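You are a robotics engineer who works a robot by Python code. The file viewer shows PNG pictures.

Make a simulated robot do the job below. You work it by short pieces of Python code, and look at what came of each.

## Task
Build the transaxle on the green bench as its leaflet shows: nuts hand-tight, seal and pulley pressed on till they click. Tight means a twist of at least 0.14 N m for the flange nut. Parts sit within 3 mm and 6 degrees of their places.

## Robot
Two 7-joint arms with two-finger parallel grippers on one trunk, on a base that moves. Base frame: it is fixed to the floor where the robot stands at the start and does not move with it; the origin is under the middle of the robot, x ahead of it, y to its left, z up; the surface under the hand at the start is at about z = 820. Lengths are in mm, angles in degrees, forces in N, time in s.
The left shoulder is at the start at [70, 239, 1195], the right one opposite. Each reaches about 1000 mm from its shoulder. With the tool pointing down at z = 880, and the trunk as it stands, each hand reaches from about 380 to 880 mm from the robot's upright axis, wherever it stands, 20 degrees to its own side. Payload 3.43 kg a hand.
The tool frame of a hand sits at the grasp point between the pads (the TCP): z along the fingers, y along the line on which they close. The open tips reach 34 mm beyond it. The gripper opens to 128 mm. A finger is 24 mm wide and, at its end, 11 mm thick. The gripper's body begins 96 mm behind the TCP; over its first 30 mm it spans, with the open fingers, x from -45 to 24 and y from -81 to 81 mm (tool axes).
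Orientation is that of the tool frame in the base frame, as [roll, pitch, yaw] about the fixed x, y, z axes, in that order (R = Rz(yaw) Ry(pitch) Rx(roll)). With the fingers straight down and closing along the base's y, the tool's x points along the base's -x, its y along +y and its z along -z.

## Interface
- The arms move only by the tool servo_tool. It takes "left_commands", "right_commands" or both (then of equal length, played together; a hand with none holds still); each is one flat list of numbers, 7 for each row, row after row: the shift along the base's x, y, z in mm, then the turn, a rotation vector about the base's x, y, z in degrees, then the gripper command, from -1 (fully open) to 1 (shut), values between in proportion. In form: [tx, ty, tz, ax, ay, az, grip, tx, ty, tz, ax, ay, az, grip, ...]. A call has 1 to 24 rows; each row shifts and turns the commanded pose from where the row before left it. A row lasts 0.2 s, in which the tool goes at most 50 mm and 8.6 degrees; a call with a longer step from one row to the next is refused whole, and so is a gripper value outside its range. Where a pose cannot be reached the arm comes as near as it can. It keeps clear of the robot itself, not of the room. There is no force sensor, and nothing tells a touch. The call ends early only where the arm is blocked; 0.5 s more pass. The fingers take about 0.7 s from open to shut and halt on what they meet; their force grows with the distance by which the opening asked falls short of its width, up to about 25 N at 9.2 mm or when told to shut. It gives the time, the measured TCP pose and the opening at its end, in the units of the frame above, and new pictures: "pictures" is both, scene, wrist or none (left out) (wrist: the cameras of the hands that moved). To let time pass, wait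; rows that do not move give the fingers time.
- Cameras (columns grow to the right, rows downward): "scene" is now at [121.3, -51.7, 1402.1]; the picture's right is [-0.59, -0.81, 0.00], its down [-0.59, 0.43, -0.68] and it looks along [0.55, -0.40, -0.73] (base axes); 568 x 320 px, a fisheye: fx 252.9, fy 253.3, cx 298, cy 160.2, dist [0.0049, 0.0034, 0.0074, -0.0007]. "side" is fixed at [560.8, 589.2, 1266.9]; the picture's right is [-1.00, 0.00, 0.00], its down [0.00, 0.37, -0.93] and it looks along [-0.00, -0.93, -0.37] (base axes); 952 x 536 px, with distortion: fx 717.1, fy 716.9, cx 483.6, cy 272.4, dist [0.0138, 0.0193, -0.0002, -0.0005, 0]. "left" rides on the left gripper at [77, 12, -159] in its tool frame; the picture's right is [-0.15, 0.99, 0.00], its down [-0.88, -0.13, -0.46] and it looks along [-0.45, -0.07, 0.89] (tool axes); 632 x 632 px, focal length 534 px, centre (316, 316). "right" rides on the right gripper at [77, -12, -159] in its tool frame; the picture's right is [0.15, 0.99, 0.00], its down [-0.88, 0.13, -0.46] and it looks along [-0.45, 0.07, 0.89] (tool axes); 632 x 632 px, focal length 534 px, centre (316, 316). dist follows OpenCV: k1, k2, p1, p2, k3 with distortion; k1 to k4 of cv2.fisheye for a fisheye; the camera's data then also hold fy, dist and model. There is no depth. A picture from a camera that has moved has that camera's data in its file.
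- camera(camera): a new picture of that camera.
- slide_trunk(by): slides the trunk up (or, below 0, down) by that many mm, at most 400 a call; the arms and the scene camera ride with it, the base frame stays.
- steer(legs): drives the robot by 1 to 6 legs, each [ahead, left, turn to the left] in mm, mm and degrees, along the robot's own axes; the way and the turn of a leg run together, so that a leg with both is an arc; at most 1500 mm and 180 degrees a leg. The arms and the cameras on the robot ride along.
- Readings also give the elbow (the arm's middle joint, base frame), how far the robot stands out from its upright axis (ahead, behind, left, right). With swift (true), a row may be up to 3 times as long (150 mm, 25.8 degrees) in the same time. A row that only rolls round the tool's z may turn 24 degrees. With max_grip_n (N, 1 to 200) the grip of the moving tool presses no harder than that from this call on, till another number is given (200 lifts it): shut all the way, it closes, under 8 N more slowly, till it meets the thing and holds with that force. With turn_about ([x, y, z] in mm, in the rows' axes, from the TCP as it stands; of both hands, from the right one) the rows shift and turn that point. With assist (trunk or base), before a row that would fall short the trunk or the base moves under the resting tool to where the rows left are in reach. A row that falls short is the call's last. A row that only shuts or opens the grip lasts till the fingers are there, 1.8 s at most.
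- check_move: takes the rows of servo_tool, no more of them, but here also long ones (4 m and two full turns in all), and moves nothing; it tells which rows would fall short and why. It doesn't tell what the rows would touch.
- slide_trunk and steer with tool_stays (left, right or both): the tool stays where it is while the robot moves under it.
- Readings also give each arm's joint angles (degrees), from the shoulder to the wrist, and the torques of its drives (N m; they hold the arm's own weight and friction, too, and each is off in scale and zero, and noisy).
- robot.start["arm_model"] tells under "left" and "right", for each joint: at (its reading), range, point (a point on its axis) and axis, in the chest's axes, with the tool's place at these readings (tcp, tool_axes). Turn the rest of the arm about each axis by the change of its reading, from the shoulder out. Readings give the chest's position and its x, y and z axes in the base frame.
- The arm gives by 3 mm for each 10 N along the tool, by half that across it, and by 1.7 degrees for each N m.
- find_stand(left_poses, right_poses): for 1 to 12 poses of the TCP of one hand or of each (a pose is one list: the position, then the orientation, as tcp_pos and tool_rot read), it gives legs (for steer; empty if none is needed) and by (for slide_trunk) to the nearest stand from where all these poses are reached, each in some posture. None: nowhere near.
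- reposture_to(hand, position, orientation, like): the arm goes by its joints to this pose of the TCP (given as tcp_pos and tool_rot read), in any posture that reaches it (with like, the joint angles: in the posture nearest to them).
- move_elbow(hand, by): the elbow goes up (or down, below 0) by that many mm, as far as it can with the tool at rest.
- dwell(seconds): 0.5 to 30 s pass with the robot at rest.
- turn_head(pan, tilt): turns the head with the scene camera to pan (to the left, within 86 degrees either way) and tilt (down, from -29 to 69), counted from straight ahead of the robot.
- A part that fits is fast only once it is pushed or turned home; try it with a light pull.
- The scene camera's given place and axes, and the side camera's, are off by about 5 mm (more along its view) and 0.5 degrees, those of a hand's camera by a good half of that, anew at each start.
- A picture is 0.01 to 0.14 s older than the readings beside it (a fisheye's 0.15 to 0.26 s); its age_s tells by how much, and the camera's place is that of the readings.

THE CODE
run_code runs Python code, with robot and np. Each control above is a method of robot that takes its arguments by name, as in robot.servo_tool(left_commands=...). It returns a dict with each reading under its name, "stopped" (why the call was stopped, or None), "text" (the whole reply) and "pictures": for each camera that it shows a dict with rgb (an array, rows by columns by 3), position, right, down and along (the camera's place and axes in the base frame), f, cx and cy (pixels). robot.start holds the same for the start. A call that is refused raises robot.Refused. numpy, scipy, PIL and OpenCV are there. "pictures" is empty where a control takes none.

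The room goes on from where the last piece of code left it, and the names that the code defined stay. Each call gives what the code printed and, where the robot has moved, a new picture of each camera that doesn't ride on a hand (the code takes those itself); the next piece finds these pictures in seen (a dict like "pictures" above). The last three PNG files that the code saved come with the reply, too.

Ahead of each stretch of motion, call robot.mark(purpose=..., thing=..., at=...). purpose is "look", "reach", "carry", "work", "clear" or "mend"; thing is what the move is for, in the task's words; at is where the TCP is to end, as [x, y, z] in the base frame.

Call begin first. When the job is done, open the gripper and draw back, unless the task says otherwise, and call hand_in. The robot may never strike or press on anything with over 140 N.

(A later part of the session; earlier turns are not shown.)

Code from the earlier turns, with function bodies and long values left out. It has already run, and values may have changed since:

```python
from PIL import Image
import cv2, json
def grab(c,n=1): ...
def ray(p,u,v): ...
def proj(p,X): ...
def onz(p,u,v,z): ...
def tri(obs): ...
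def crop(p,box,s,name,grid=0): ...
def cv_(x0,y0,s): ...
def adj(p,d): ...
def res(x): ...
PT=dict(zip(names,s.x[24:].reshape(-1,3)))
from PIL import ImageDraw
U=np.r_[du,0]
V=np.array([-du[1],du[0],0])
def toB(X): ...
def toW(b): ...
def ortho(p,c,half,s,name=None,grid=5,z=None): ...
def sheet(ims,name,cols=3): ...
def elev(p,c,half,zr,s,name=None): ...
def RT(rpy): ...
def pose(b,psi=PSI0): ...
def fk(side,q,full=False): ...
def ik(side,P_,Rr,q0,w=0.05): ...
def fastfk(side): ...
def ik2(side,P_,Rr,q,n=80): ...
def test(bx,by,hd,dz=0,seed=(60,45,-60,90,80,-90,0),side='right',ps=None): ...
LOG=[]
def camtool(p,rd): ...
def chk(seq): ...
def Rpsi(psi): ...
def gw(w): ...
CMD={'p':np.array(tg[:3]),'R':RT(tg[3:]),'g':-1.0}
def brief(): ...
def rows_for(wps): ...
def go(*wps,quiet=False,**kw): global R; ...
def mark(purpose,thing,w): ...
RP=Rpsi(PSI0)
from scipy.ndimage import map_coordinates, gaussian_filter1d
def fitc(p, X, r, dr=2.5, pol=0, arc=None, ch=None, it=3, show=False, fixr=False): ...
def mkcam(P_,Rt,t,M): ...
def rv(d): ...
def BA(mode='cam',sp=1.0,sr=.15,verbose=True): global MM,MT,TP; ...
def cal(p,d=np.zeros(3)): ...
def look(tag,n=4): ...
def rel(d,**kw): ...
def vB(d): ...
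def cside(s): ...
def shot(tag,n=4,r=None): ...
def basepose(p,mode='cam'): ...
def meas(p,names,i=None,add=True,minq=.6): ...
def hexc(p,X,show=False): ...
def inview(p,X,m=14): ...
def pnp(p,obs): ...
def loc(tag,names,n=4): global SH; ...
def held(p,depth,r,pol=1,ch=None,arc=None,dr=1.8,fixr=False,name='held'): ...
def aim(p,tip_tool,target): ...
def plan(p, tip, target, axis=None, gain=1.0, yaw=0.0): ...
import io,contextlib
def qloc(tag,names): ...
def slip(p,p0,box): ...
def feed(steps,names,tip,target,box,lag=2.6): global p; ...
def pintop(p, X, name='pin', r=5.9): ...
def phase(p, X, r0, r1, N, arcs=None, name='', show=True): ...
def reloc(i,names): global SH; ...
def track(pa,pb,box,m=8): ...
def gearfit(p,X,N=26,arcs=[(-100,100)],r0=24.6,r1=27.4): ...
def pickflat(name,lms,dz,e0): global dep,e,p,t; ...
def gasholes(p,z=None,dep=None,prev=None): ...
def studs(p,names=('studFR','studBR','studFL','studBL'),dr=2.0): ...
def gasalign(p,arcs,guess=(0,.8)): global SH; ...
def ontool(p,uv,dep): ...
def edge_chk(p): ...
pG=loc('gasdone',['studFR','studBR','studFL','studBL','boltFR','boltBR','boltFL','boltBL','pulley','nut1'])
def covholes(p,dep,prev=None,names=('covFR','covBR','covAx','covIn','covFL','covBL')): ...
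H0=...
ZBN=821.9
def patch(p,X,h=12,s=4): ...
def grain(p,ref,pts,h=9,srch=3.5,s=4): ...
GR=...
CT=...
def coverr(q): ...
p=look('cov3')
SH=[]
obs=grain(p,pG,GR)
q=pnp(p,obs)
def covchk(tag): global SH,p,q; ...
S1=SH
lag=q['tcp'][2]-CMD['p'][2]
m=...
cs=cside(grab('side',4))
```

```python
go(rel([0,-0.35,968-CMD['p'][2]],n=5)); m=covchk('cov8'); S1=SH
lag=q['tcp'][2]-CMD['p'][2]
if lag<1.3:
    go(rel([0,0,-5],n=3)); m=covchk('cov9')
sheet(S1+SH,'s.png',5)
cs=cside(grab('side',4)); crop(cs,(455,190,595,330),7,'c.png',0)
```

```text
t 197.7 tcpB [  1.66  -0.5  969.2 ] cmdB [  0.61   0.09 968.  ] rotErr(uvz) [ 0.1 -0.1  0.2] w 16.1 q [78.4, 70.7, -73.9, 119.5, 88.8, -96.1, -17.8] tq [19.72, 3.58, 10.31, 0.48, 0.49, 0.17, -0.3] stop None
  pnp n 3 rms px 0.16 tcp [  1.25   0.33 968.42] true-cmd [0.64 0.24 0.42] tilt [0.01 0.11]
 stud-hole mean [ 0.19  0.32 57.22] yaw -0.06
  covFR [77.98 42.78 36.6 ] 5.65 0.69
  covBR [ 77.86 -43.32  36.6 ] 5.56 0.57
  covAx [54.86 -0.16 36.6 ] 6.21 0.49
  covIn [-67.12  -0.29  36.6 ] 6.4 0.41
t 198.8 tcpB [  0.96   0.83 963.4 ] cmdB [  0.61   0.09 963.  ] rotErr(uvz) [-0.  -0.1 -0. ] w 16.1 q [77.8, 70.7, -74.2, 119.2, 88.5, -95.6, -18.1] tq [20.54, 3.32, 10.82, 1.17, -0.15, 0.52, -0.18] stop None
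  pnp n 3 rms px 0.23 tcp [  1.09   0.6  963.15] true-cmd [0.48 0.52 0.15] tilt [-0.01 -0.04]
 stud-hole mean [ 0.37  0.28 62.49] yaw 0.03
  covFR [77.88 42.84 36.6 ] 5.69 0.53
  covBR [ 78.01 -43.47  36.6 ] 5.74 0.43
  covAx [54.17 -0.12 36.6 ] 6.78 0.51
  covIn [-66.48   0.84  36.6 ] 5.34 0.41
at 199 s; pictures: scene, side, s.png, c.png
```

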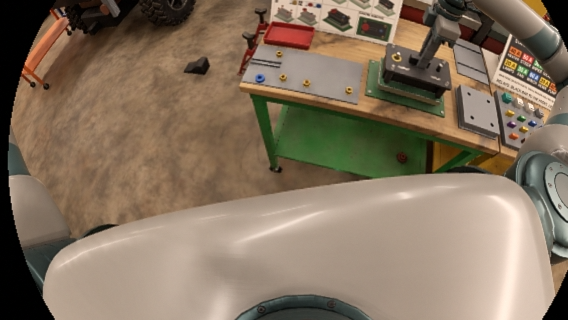

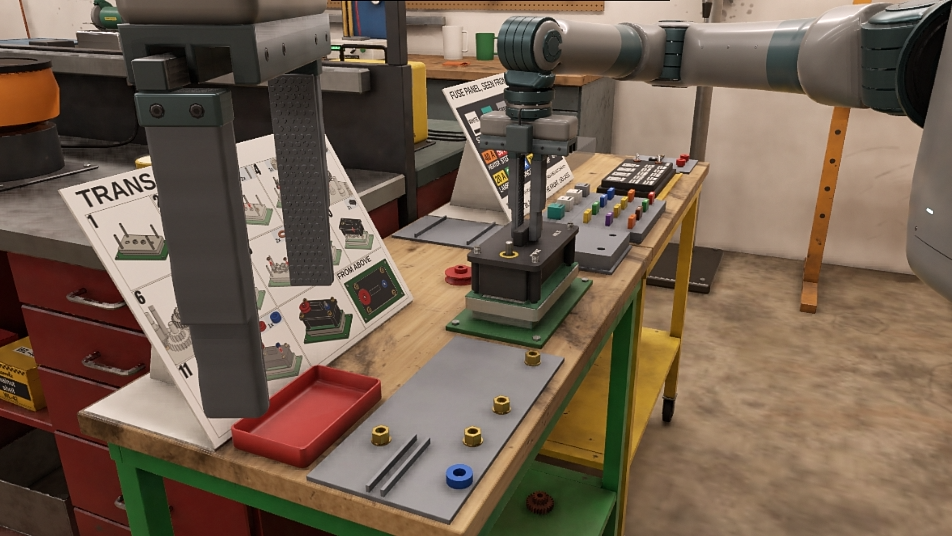

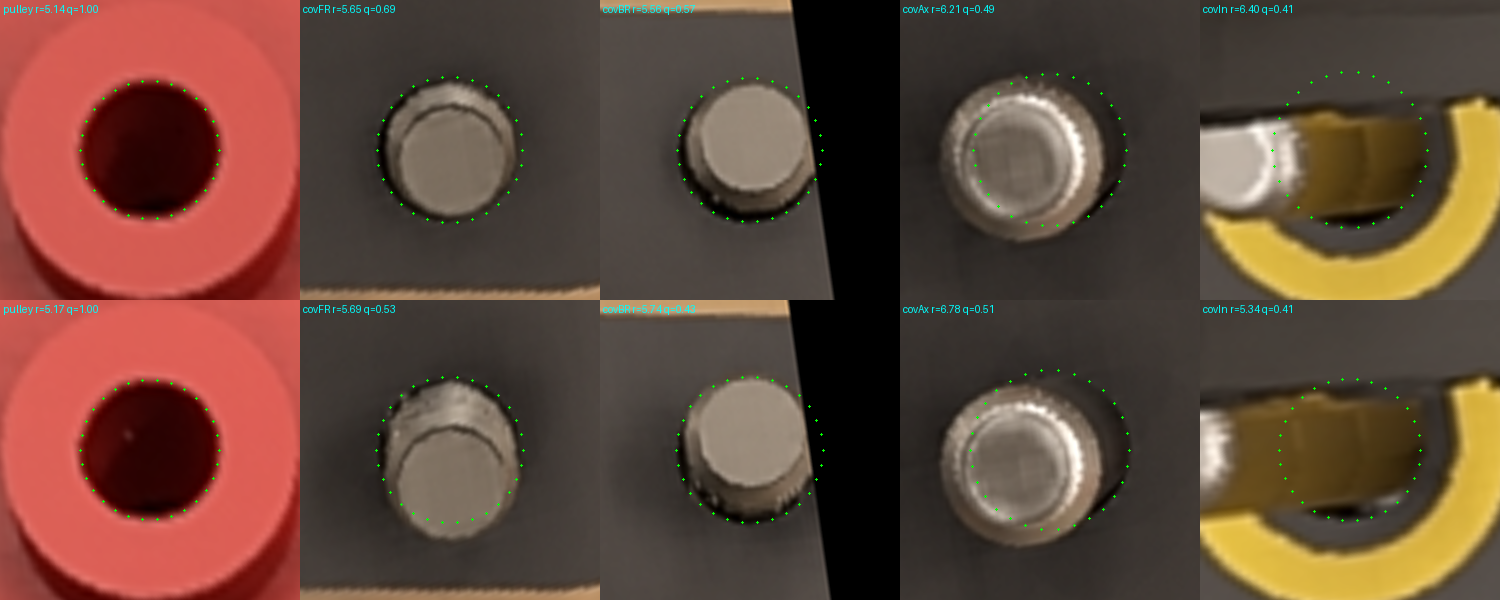

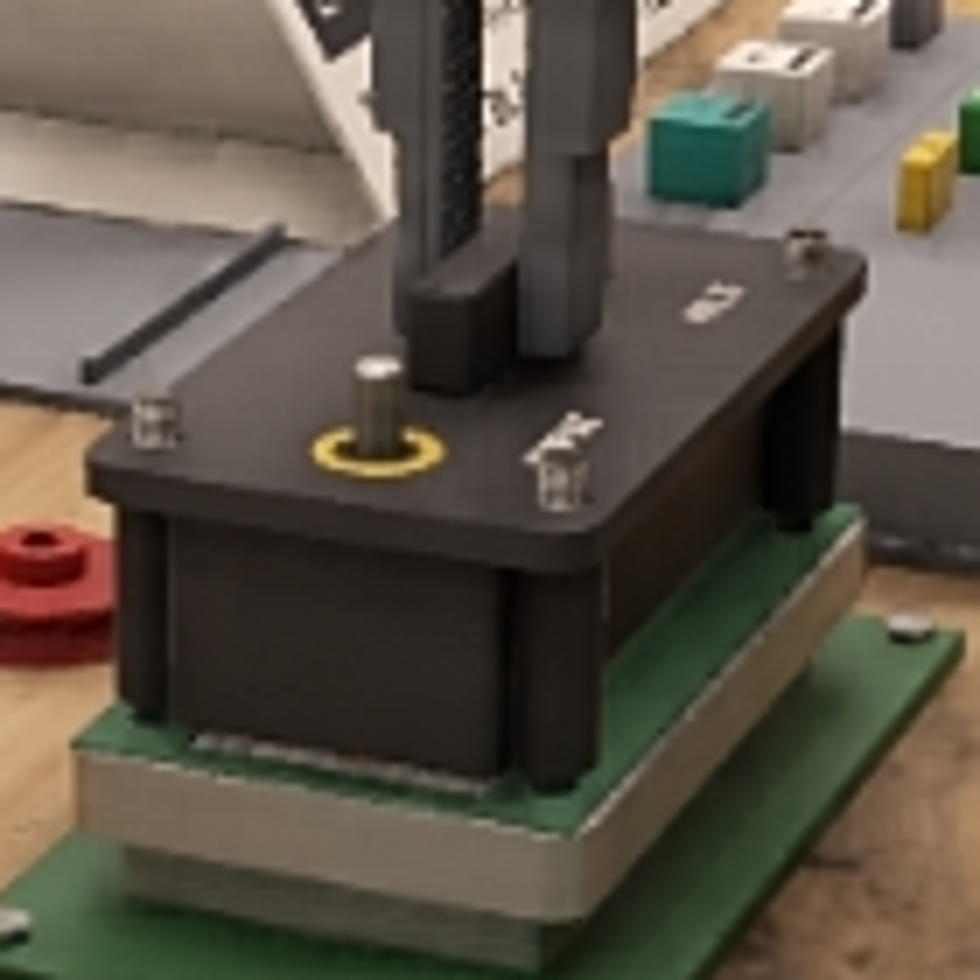

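```python
def covz(tag):
    global SH,p,q
    p=look(tag); SH=[]
    with contextlib.redirect_stdout(io.StringIO()):
        obs=grain(p,pG,GR); obs.update(meas(p,['pulley','studFR','studBR'],add=False))
    q=pnp(p,obs); return q['tcp'][2]-CMD['p'][2]
go(rel([0,0,-4],n=3)); lag=covz('cov10')
if lag<1.3:
    go(rel([0,0,-6],n=4)); lag=covz('cov11')
Image.fromarray(p['rgb'].astype(np.uint8)).resize((1264,1264),Image.LANCZOS).save('a.png')
cs=cside(grab('side',4)); crop(cs,(455,190,595,330),7,'c.png',0)
```

```text
t 199.7 tcpB [  2.23   1.17 958.9 ] cmdB [  0.61   0.09 959.  ] rotErr(uvz) [ 0.1 -0.1 -0. ] w 16.1 q [77.3, 70.7, -74.3, 119.3, 88.0, -95.1, -18.0] tq [19.97, 4.23, 11.43, 0.91, -0.01, 0.38, -0.16] stop None
  pnp n 5 rms px 0.22 tcp [  1.08   0.62 958.23] true-cmd [ 0.47  0.53 -0.77] tilt [-0.06  0.01]
t 200.7 tcpB [  1.1    0.02 956.8 ] cmdB [  0.61   0.09 953.  ] rotErr(uvz) [ 0.1 -0.  -0. ] w 16.1 q [77.1, 70.7, -74.3, 119.2, 87.8, -94.9, -18.1] tq [15.39, 2.03, 7.63, 0.9, 0.51, 0.54, -0.31] stop None
  pnp n 5 rms px 0.21 tcp [  1.12   0.54 957.19] true-cmd [0.51 0.45 4.19] tilt [-0.1   0.05]
at 201 s; pictures: scene, side, a.png, c.png
```

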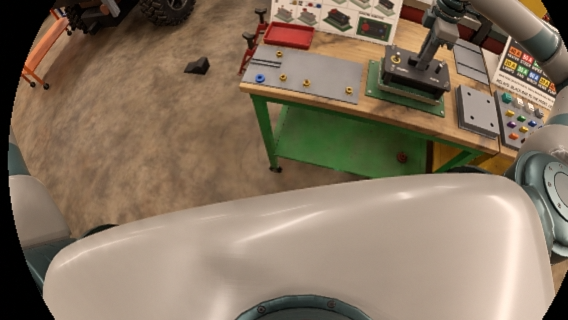

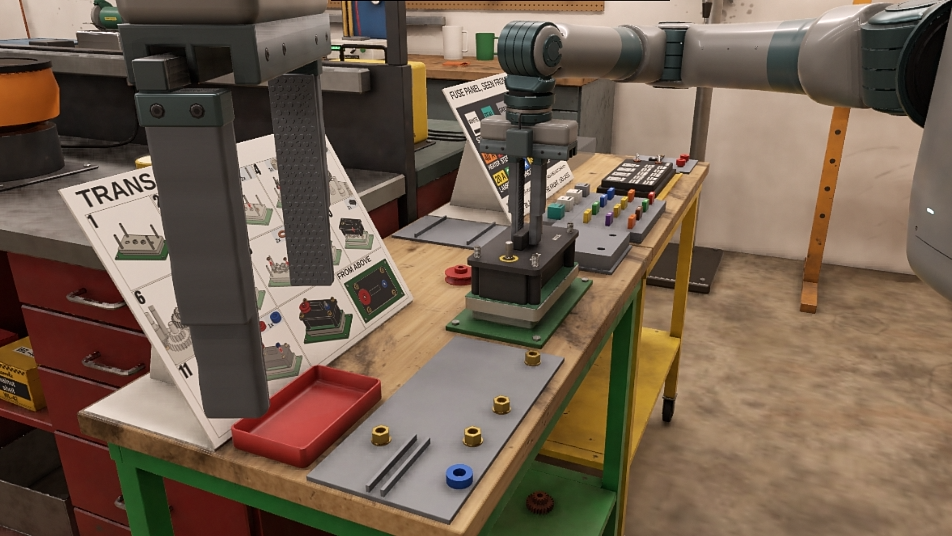

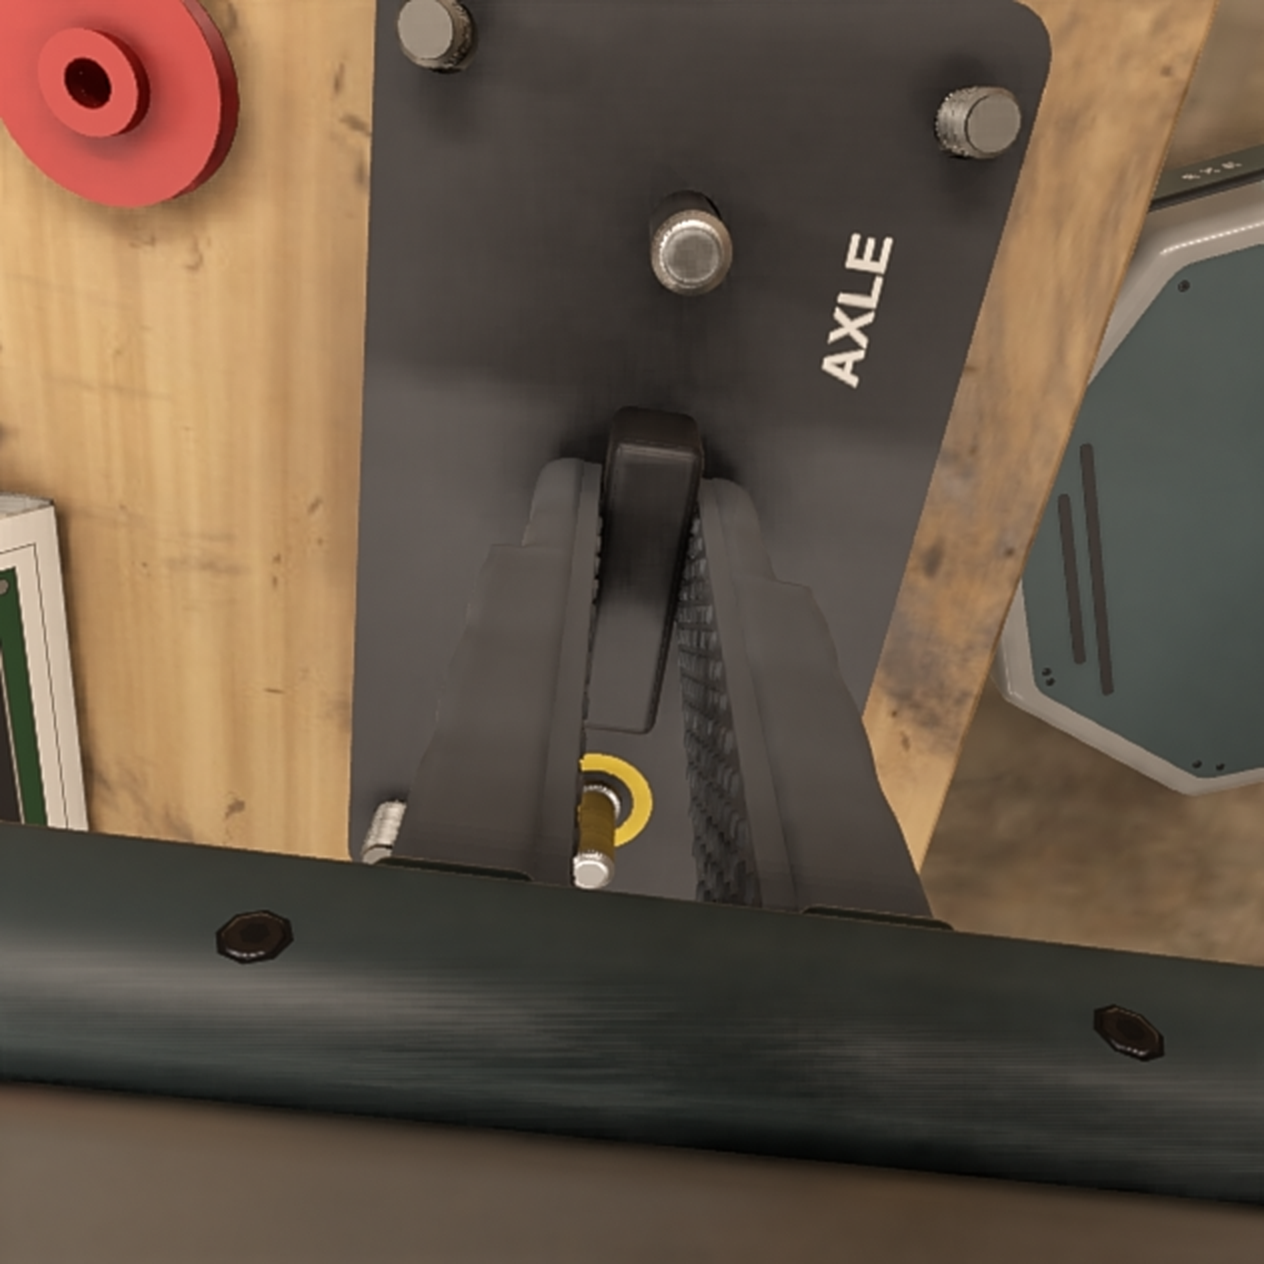

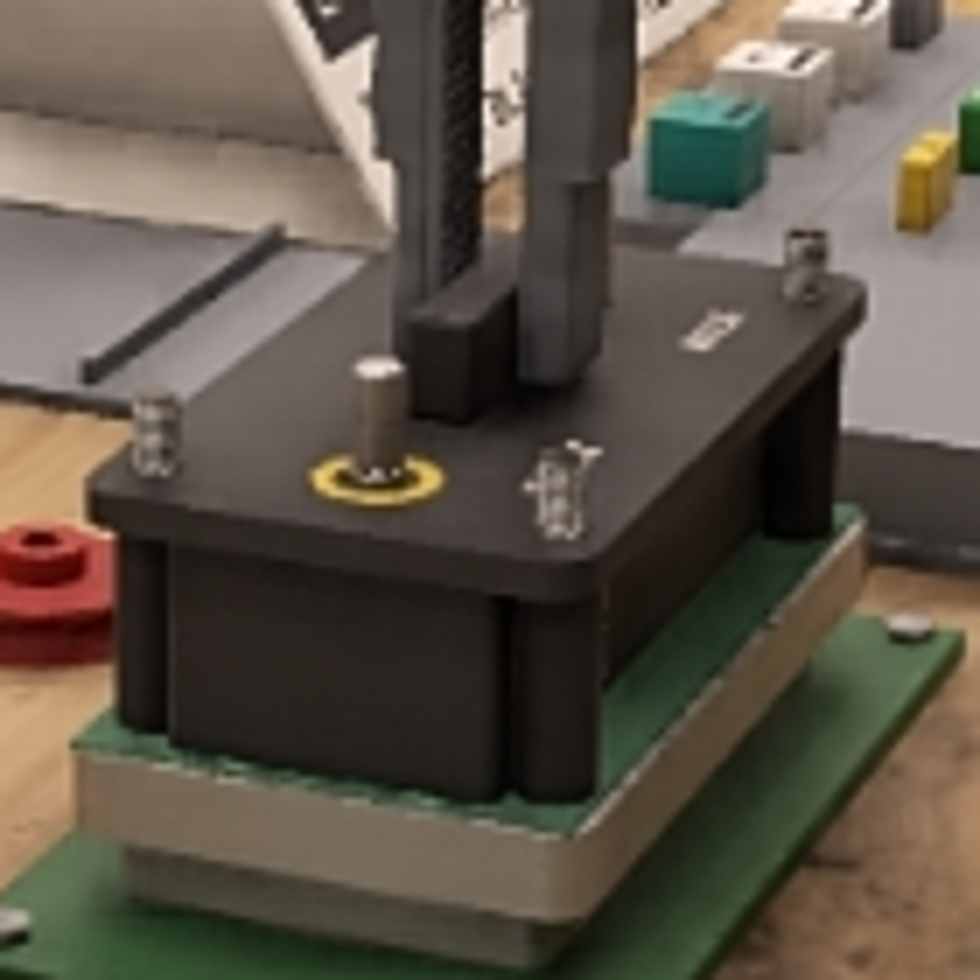

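```python
mark('clear','cover',toW([-10,-8,1012]))
go(rel([0,0,3],n=1),rel([0,0,3],g=gw(36),n=2),rel([0,0,32],n=1),dict(p=toW([-10,-8,1012]),R=RP,n=1))
pK=loc('covdone',['studFR','studBR','studFL','studBL','pulley','nut1'])
sheet(SH,'s.png',6)
Image.fromarray(pK['rgb'].astype(np.uint8)).resize((1264,1264),Image.LANCZOS).save('a.png')
cs=cside(grab('side',4)); crop(cs,(360,330,560,500),6,'c.png',0)
print(robot.start['arm_model']['right'])
```

```text
t 202.5 tcpB [  -9.78   -6.28 1011.3 ] cmdB [ -10.   -8. 1012.] rotErr(uvz) [ 0.1 -0.  -0.4] w 35.7 q [84.3, 69.3, -73.7, 119.9, 93.6, -100.4, -15.4] tq [18.53, 0.48, 7.55, -0.08, 0.06, 0.17, -0.19] stop None
   studFR [ 0.34 -0.13] 3.93 0.87 
   studFL [-0.66  0.28] 3.96 0.88 
   studBL [ 0.72 -0.86] 3.63 0.44 REJ
   pulley [0.49 0.47] 5.15 1.0 
   nut1 [-0.24  0.72] 5.19 0.67 
  pnp n 4 rms px 0.3 tcp [  -9.53   -6.86 1010.99] true-cmd [ 0.47  1.14 -1.01] tilt [-0.07  0.06]
{'at': [-4.18, 115.16, 10.32, 100.66, 115.56, -90.45, 14.0], 'range': [[-66.0, 170.0], [-23.0, 147.0], [-147.0, 147.0], [2.0, 144.0], [-164.0, 164.0], [-115.0, 115.0], [-172.0, 172.0]], 'point': [[65.8, -160.5, 1.0], [65.8, -236.7, 1.1], [69.6, -352.9, 55.9], [110.8, -621.5, 186.8], [222.2, -624.0, 202.4], [444.3, -568.5, 205.3], [444.6, -568.7, 150.3]], 'axis': [[0.0, -1.0, 0.0023], [-0.9976, 0.0002, 0.0694], [0.0295, -0.9042, 0.4262], [-0.1169, 0.4203, 0.8998], [0.9701, 0.2423, 0.0129], [0.2422, -0.9702, 0.0051], [0.0061, -0.0038, -1.0]], 'slides': [False, False, False, False, False, False, False], 'tcp': [445.7, -569.4, -30.7], 'tool_axes': [[-1.0, -0.0003, -0.0061], [-0.0003, 1.0, -0.0038], [0.0061, -0.0038, -1.0]]}
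at 203 s; pictures: scene, side, s.png, a.png, c.png
```

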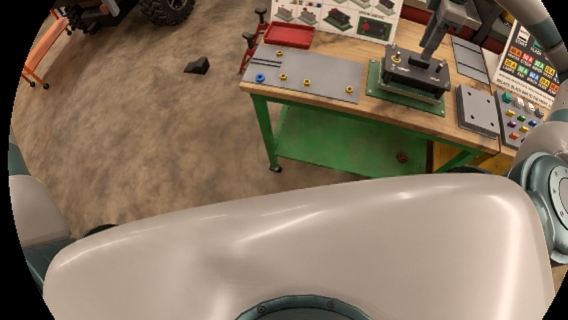

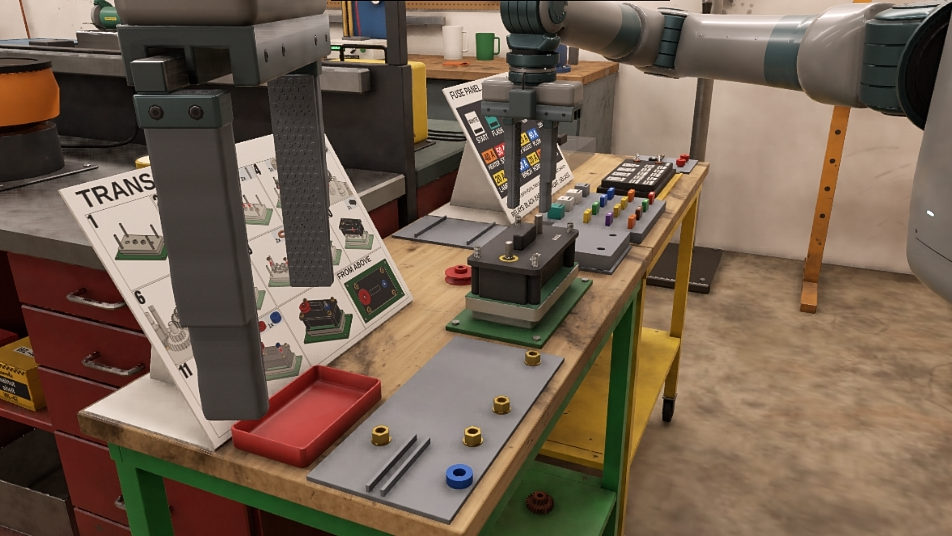

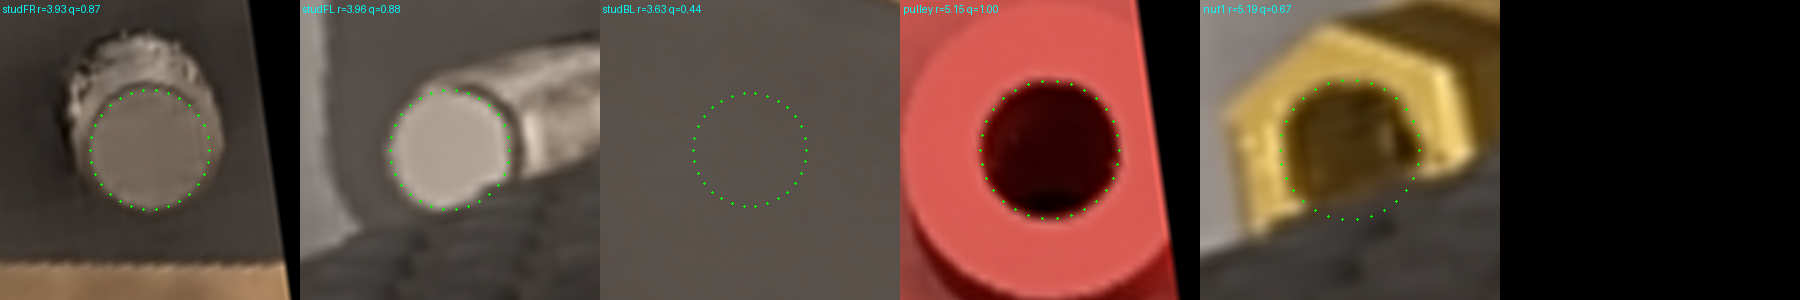

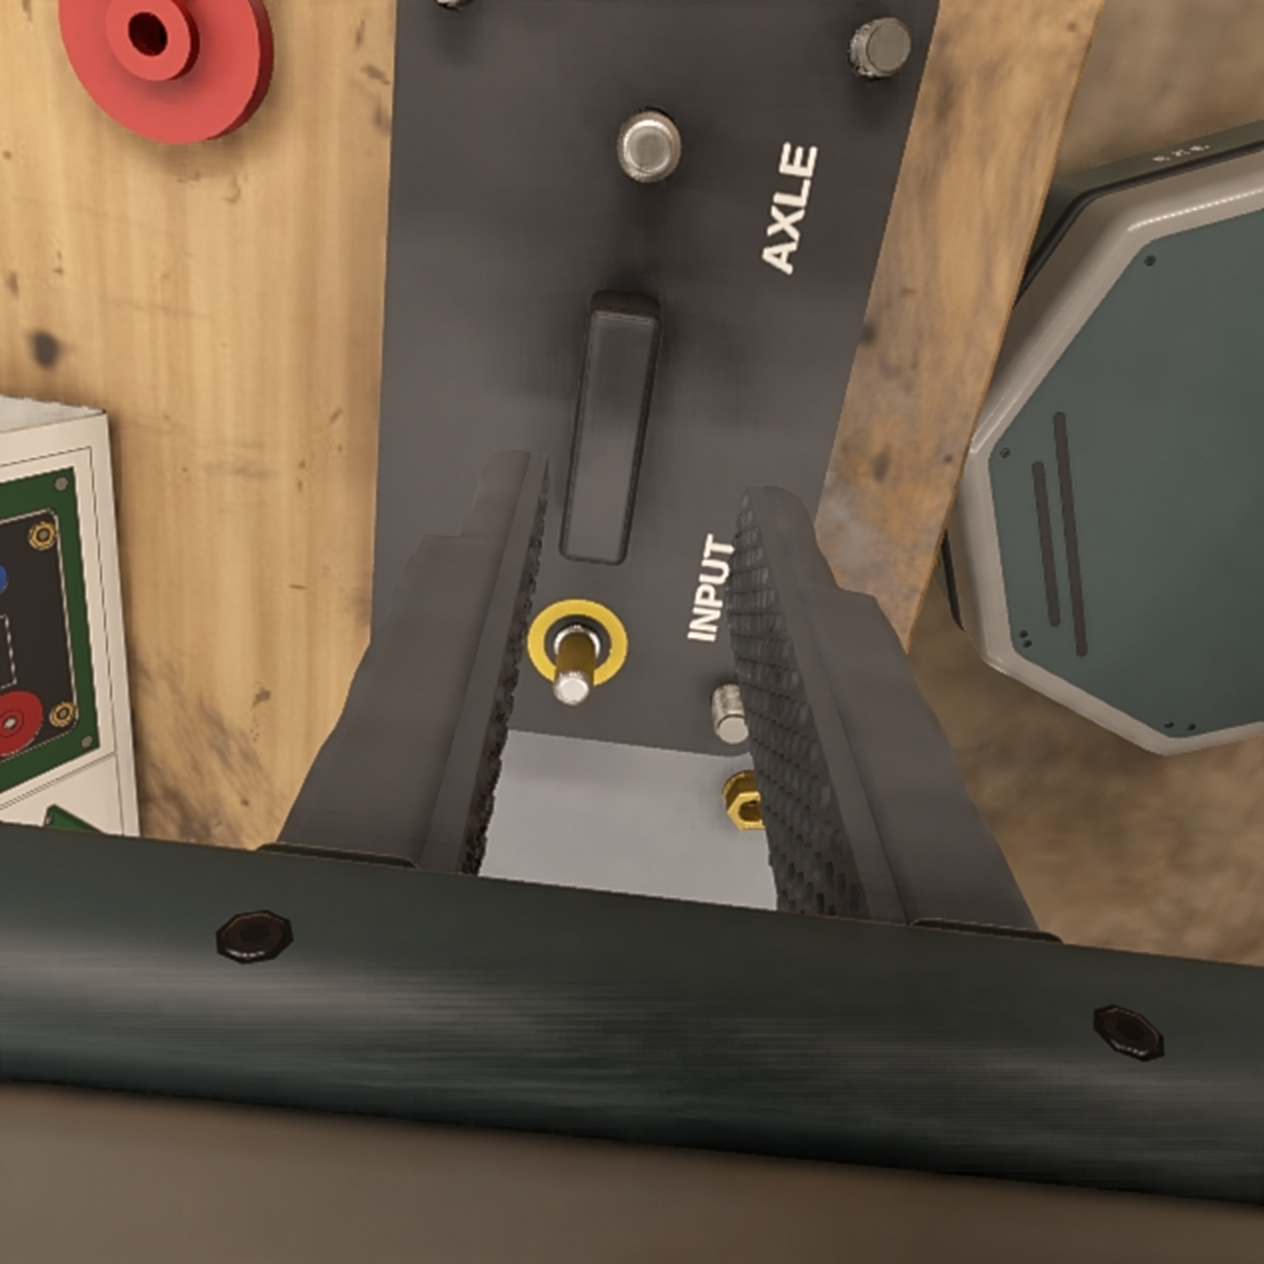

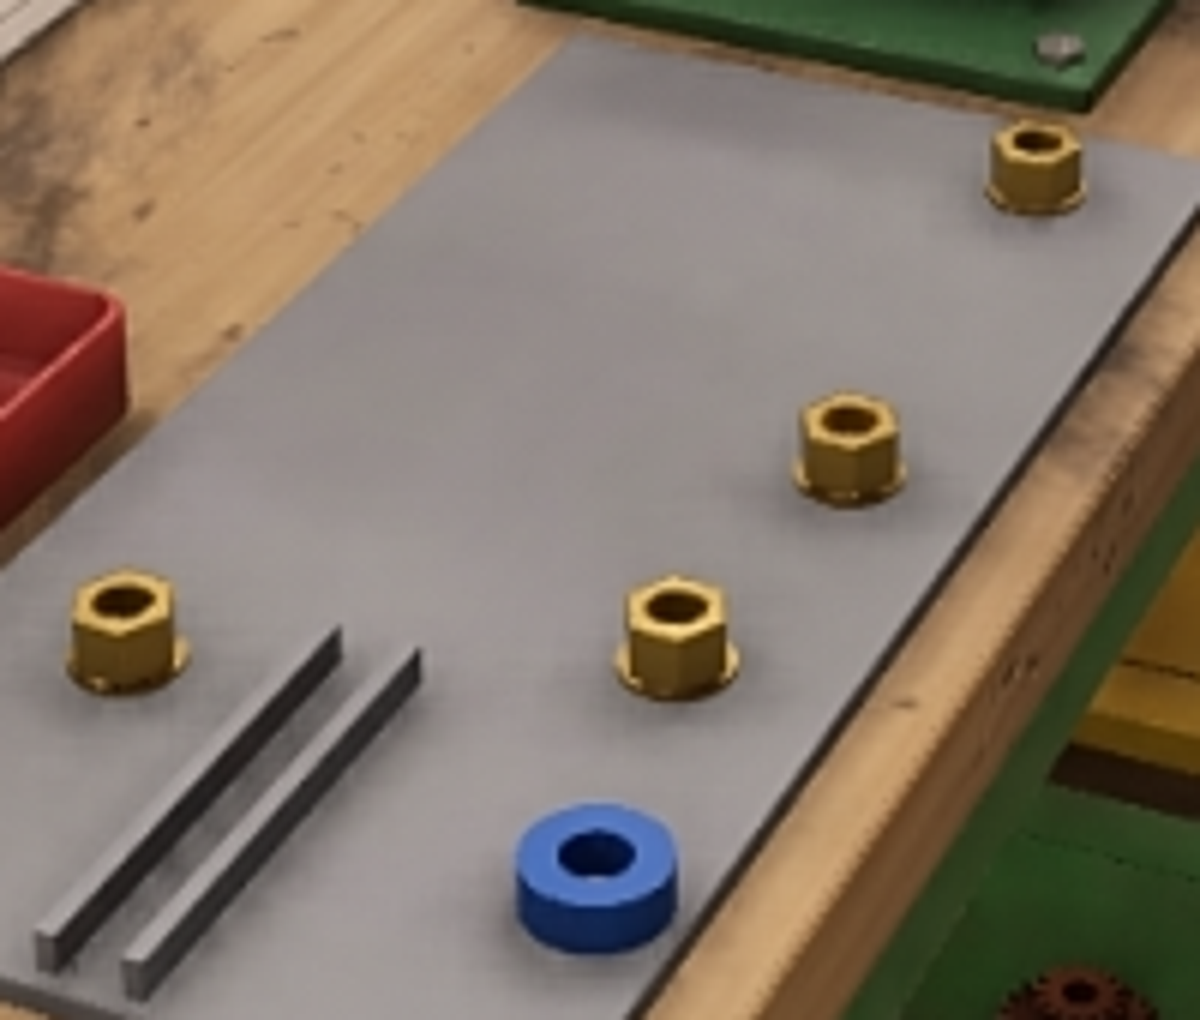

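```python
def hexfit(p,X,af=16.6,show=None,a0=None):
    # flats' normal angle (bench deg, mod 60) of a brass hex top at X
    img=p['rgb'].astype(float); g=img[...,0]*1.0+img[...,1]*.5-img[...,2]*1.0
    def score(z):
        a=np.radians(z[2])+np.arange(6)*np.pi/3; t=np.linspace(-3.4,3.4,9)
        N=np.cos(a)[:,None]*U+np.sin(a)[:,None]*V; T=-np.sin(a)[:,None]*U+np.cos(a)[:,None]*V
        C=X+U*z[0]+V*z[1]; s=0
        f=lambda r:map_coordinates(g,proj(p,(C+N[:,None]*r+T[:,None]*t[None,:,None]).reshape(-1,3))[:,::-1].T,order=1,mode='nearest')
        return -np.mean(np.sqrt(np.maximum(f(z[3]/2-.45)-f(z[3]/2+.45),0)+1))
    from scipy.optimize import minimize
    a=min(np.arange(0,60,2.),key=lambda a:score([0,0,a,af])) if a0 is None else a0
    z=minimize(score,[0,0,a,af],method='Nelder-Mead',options=dict(initial_simplex=np.array([0,0,a,af])+np.r_[np.zeros((1,4)),np.diag([.4,.4,3,.4])])).x
    C=X+U*z[0]+V*z[1]
    if show:
        h=15; s_=10; im=ortho(p,C,h,s_,grid=0); d=ImageDraw.Draw(im)
        for k in range(6):
            b=np.radians(z[2]+30+60*k); r=z[3]/np.sqrt(3); x,y=(h+r*np.cos(b))*s_,(h-r*np.sin(b))*s_; d.ellipse([x-2,y-2,x+2,y+2],fill=(0,255,0))
        d.text((3,3),f'{show} a={z[2]%60:.1f} af={z[3]:.1f}',fill=(0,255,255)); SH.append(im)
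    return C,z[2]%60,z[3]
SH=[]; print(type(LOG),len(LOG))
for n in ['nut1','nut2','nut3','nut4']:
    c=[]
    for i,s in enumerate(LOG):
        s=cal(s)
        if inview(s,PT[n]):
            d=PT[n]-s['position']; uv=proj(s,PT[n])[0]
            if uv[1]<400 and not(abs(uv[0]-320)<170 and uv[1]>215): c.append((np.linalg.norm(d)/abs(d[2])*np.linalg.norm(d),i))
    c.sort()
    for _,i in c[:4]:
        s=cal(LOG[i]); X,rr,qq=fitc(s,PT[n],5.3,2.2,1); C,a,af=hexfit(s,X,show=f'{n} {i}'); print(n,i,round(a,1),round(af,2),vB(C-X))
sheet(SH,'s.png',4)
```

```text
<class 'list'> 130
nut1 55 9.8 16.68 [ 0.2  -0.02  0.  ]
nut1 54 10.1 16.66 [0.18 0.   0.  ]
nut1 53 10.5 16.51 [0.2  0.11 0.  ]
nut1 5 10.5 16.57 [0.09 0.17 0.  ]
nut2 64 59.5 16.57 [0.2 0.2 0. ]
nut2 63 0.4 16.57 [0.16 0.21 0.  ]
nut2 5 60.0 16.75 [0.17 0.21 0.  ]
nut3 92 56.9 16.48 [0.15 0.11 0.  ]
nut3 91 57.4 16.48 [0.18 0.1  0.  ]
nut3 90 57.1 16.55 [0.17 0.1  0.  ]
nut4 98 59.5 16.42 [0.16 0.22 0.  ]
nut4 97 58.1 16.38 [0.15 0.18 0.  ]
nut4 13 57.9 16.1 [0.15 0.1  0.  ]
nut4 14 57.6 16.2 [0.11 0.08 0.  ]
at 203 s; pictures: s.png
```

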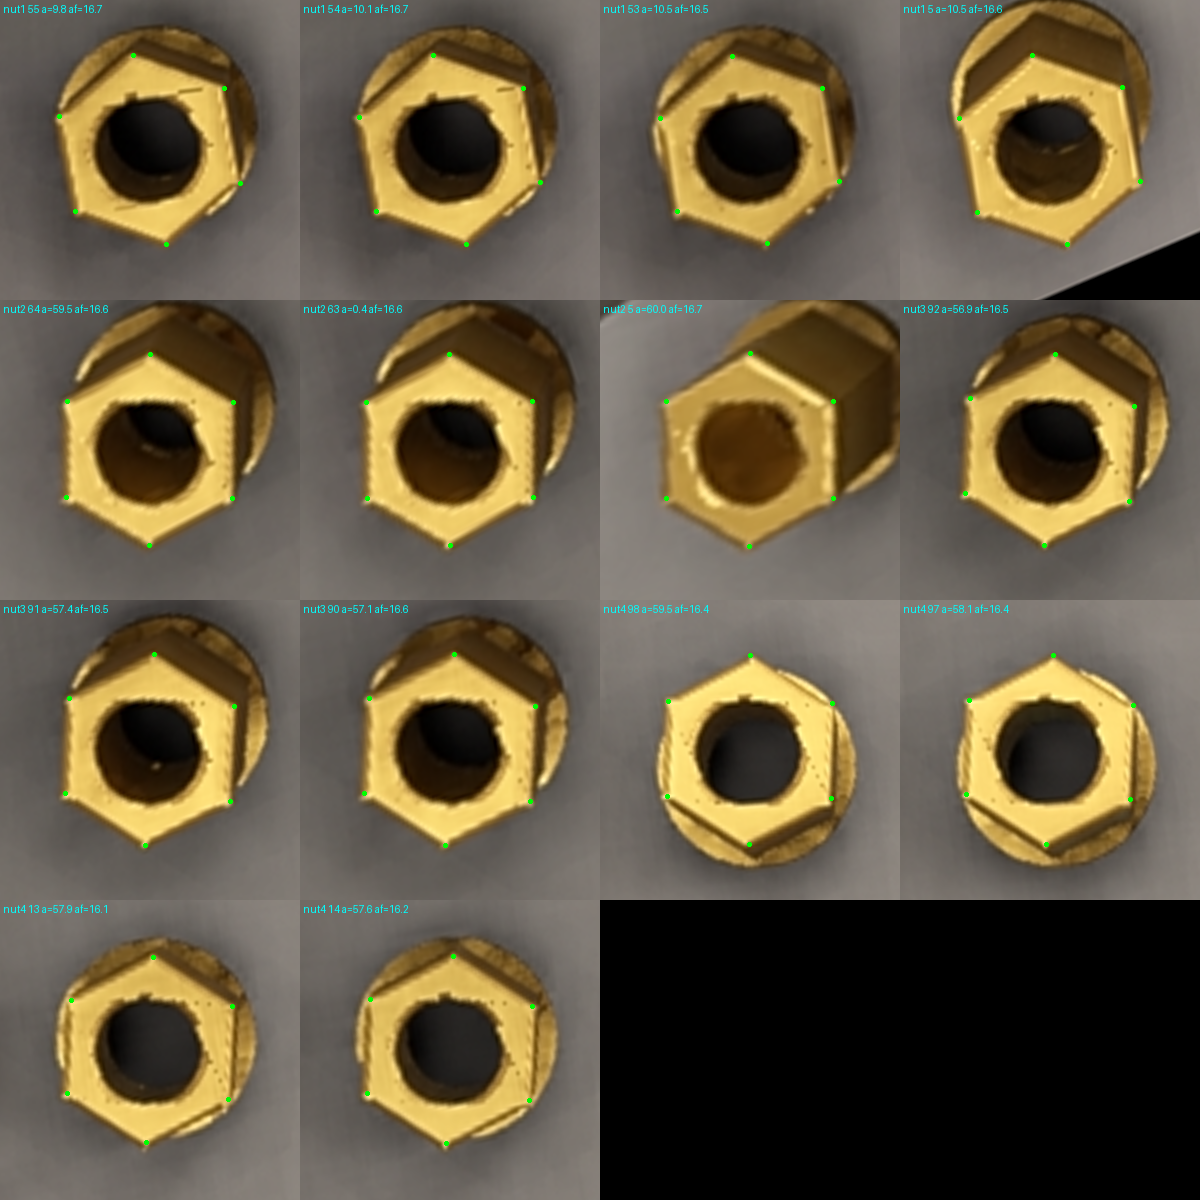

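```python
NA=dict(nut1=10.1,nut2=0.,nut3=57.1,nut4=58.3)
N=toB(PT['nut1'])
wps=[dict(p=toW([-140,-62,1005]),turn=110),dict(p=toW([N[0]+2,N[1]+1,945]),turn=40,g=gw(32)),dict(p=toW([N[0],N[1],895]),turn=10.1,step=25)]
rows=rows_for(wps)[0]; print(len(rows))
print(robot.check_move(right_commands=[float(x) for r in rows[:24] for x in r])['text'])
```

```text
22
every row is in reach
at 203 s; pictures: scene, side
```

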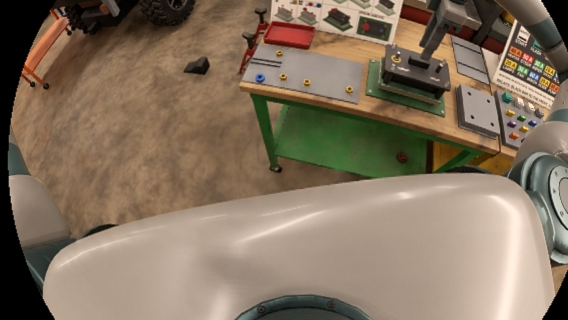

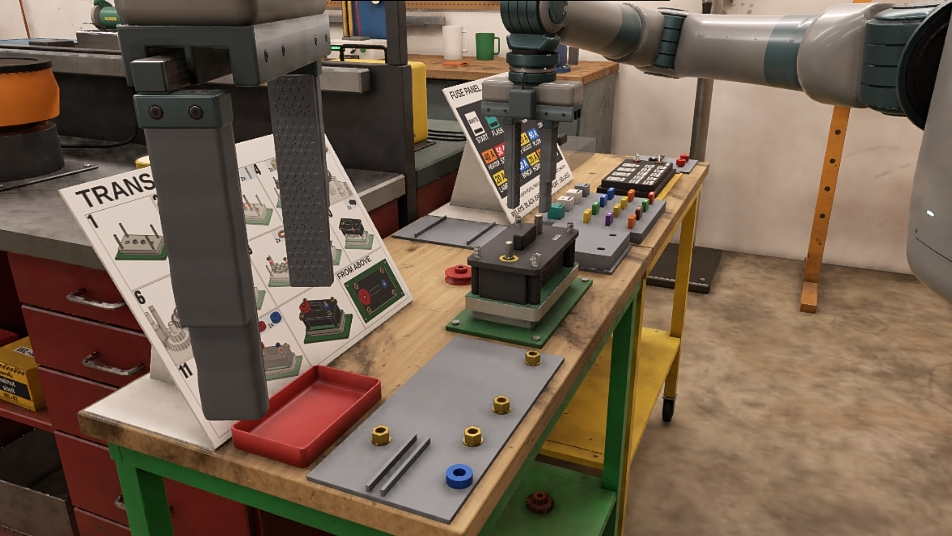

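```python
mark('reach','flange nut',toW([N[0],N[1],862]))
go(*wps)
p=look('nut1hov'); SH=[]
def nutlook(p,X0,name='nut'):
    X,rr,qq=fitc(p,X0,5.3,2.5,1,show=name); C,a,af=hexfit(p,X,show=name)
    ha=np.degrees(np.arctan2(p['Rt'][:,1]@V,p['Rt'][:,1]@U)); da=(a-ha+30)%60-30
    print(' nut',toB(X),'r',round(rr,2),round(qq[1],2),'hex',vB(C-X),'tool',p['Rt'].T@(X-p['tcp']),'flat off',round(da,1),'af',round(af,2)); return X,da
X,da=nutlook(p,PT['nut1'])
print(toB(p['tcp']),vB(p['Rt'][:,2])*57.3)
sheet(SH,'s.png',4)
Image.fromarray(p['rgb'].astype(np.uint8)).resize((1264,1264),Image.LANCZOS).save('a.png')
```

```text
t 208.1 tcpB [-171.06  -74.01  894.3 ] cmdB [-171.55  -74.65  895.  ] rotErr(uvz) [-0.13 -0.06 -0.  ] w 31.9 q [74.1, 47.9, -79.9, 124.2, 80.0, -94.4, -151.4] tq [21.39, 2.41, 7.57, 1.0, -0.03, 0.39, -0.12] stop None
 nut [-171.53  -73.98  839.26] r 5.41 0.99 hex [0.07 0.16 0.  ] tool [ 1.09 -0.67 54.96] flat off -0.6 af 16.68
[-170.37  -73.7   894.22] [  0.09  -0.03 -57.3 ]
at 208 s; pictures: scene, side, s.png, a.png
```

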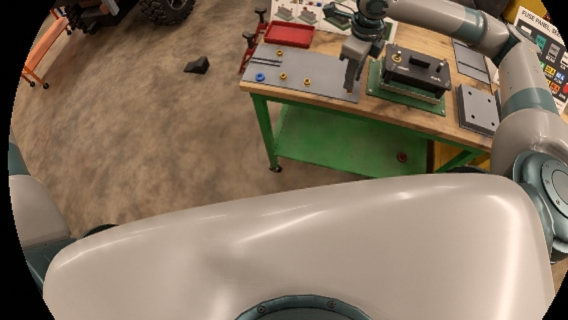

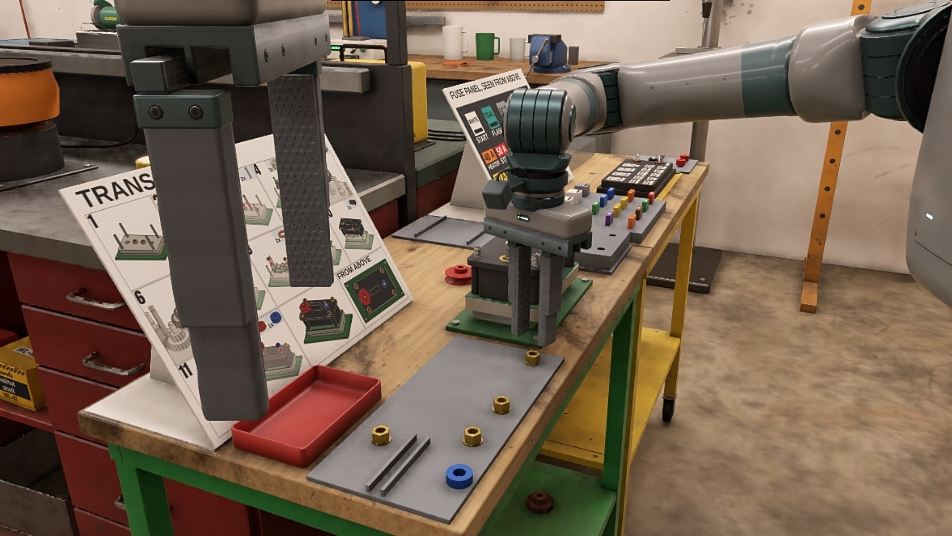

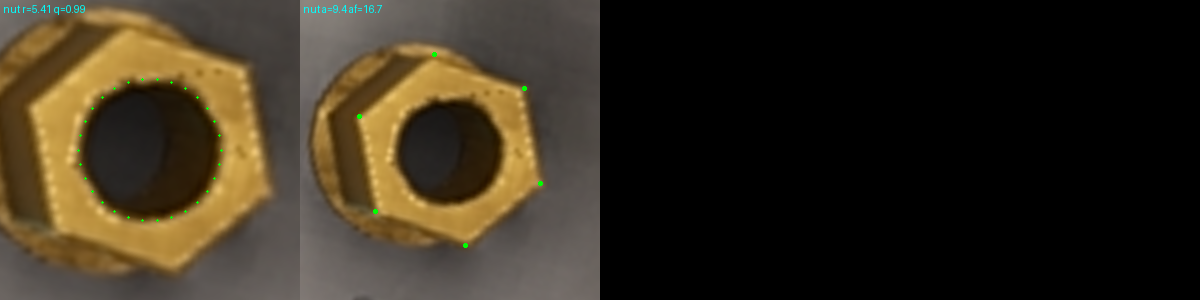

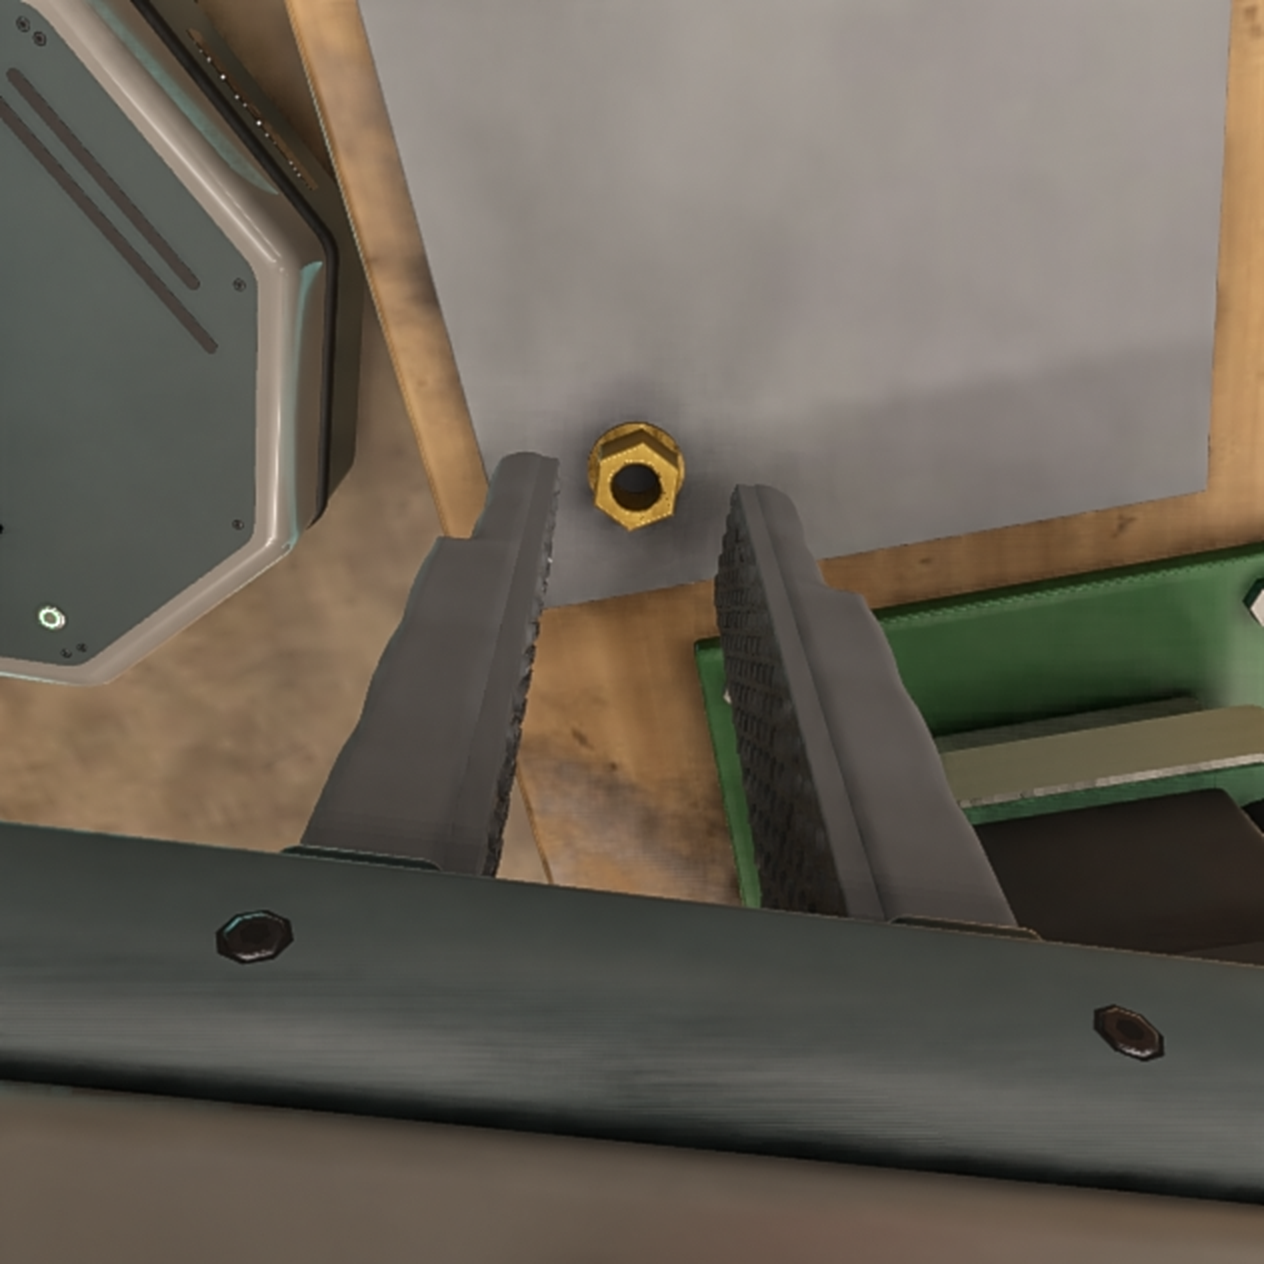

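```python
ND=22.6
w=plan(p,[0,-.1,ND],X,gain=.8,yaw=da); 
go(dict(p=w['p']+[0,0,8],R=w['R'],n=2),dict(p=w['p'],g=gw(28),n=2))
p=look('nut1down'); SH=[]
X,da=nutlook(p,PT['nut1']); print(toB(p['tcp']))
sheet(SH,'s.png',4)
```

```text
t 209.2 tcpB [-172.72  -73.97  862.1 ] cmdB [-172.48  -74.79  862.64] rotErr(uvz) [-0.13 -0.06  0.07] w 27.7 q [71.2, 47.5, -81.5, 123.0, 76.3, -92.4, -151.5] tq [22.13, 2.45, 7.9, 2.31, -0.15, 0.36, -0.17] stop None
 nut [-172.15  -73.28  839.26] r 5.41 1.0 hex [0.16 0.17 0.  ] tool [ 0.23 -0.14 23.29] flat off -0.5 af 16.7
[-171.93  -73.18  862.55]
at 209 s; pictures: scene, side, s.png
```

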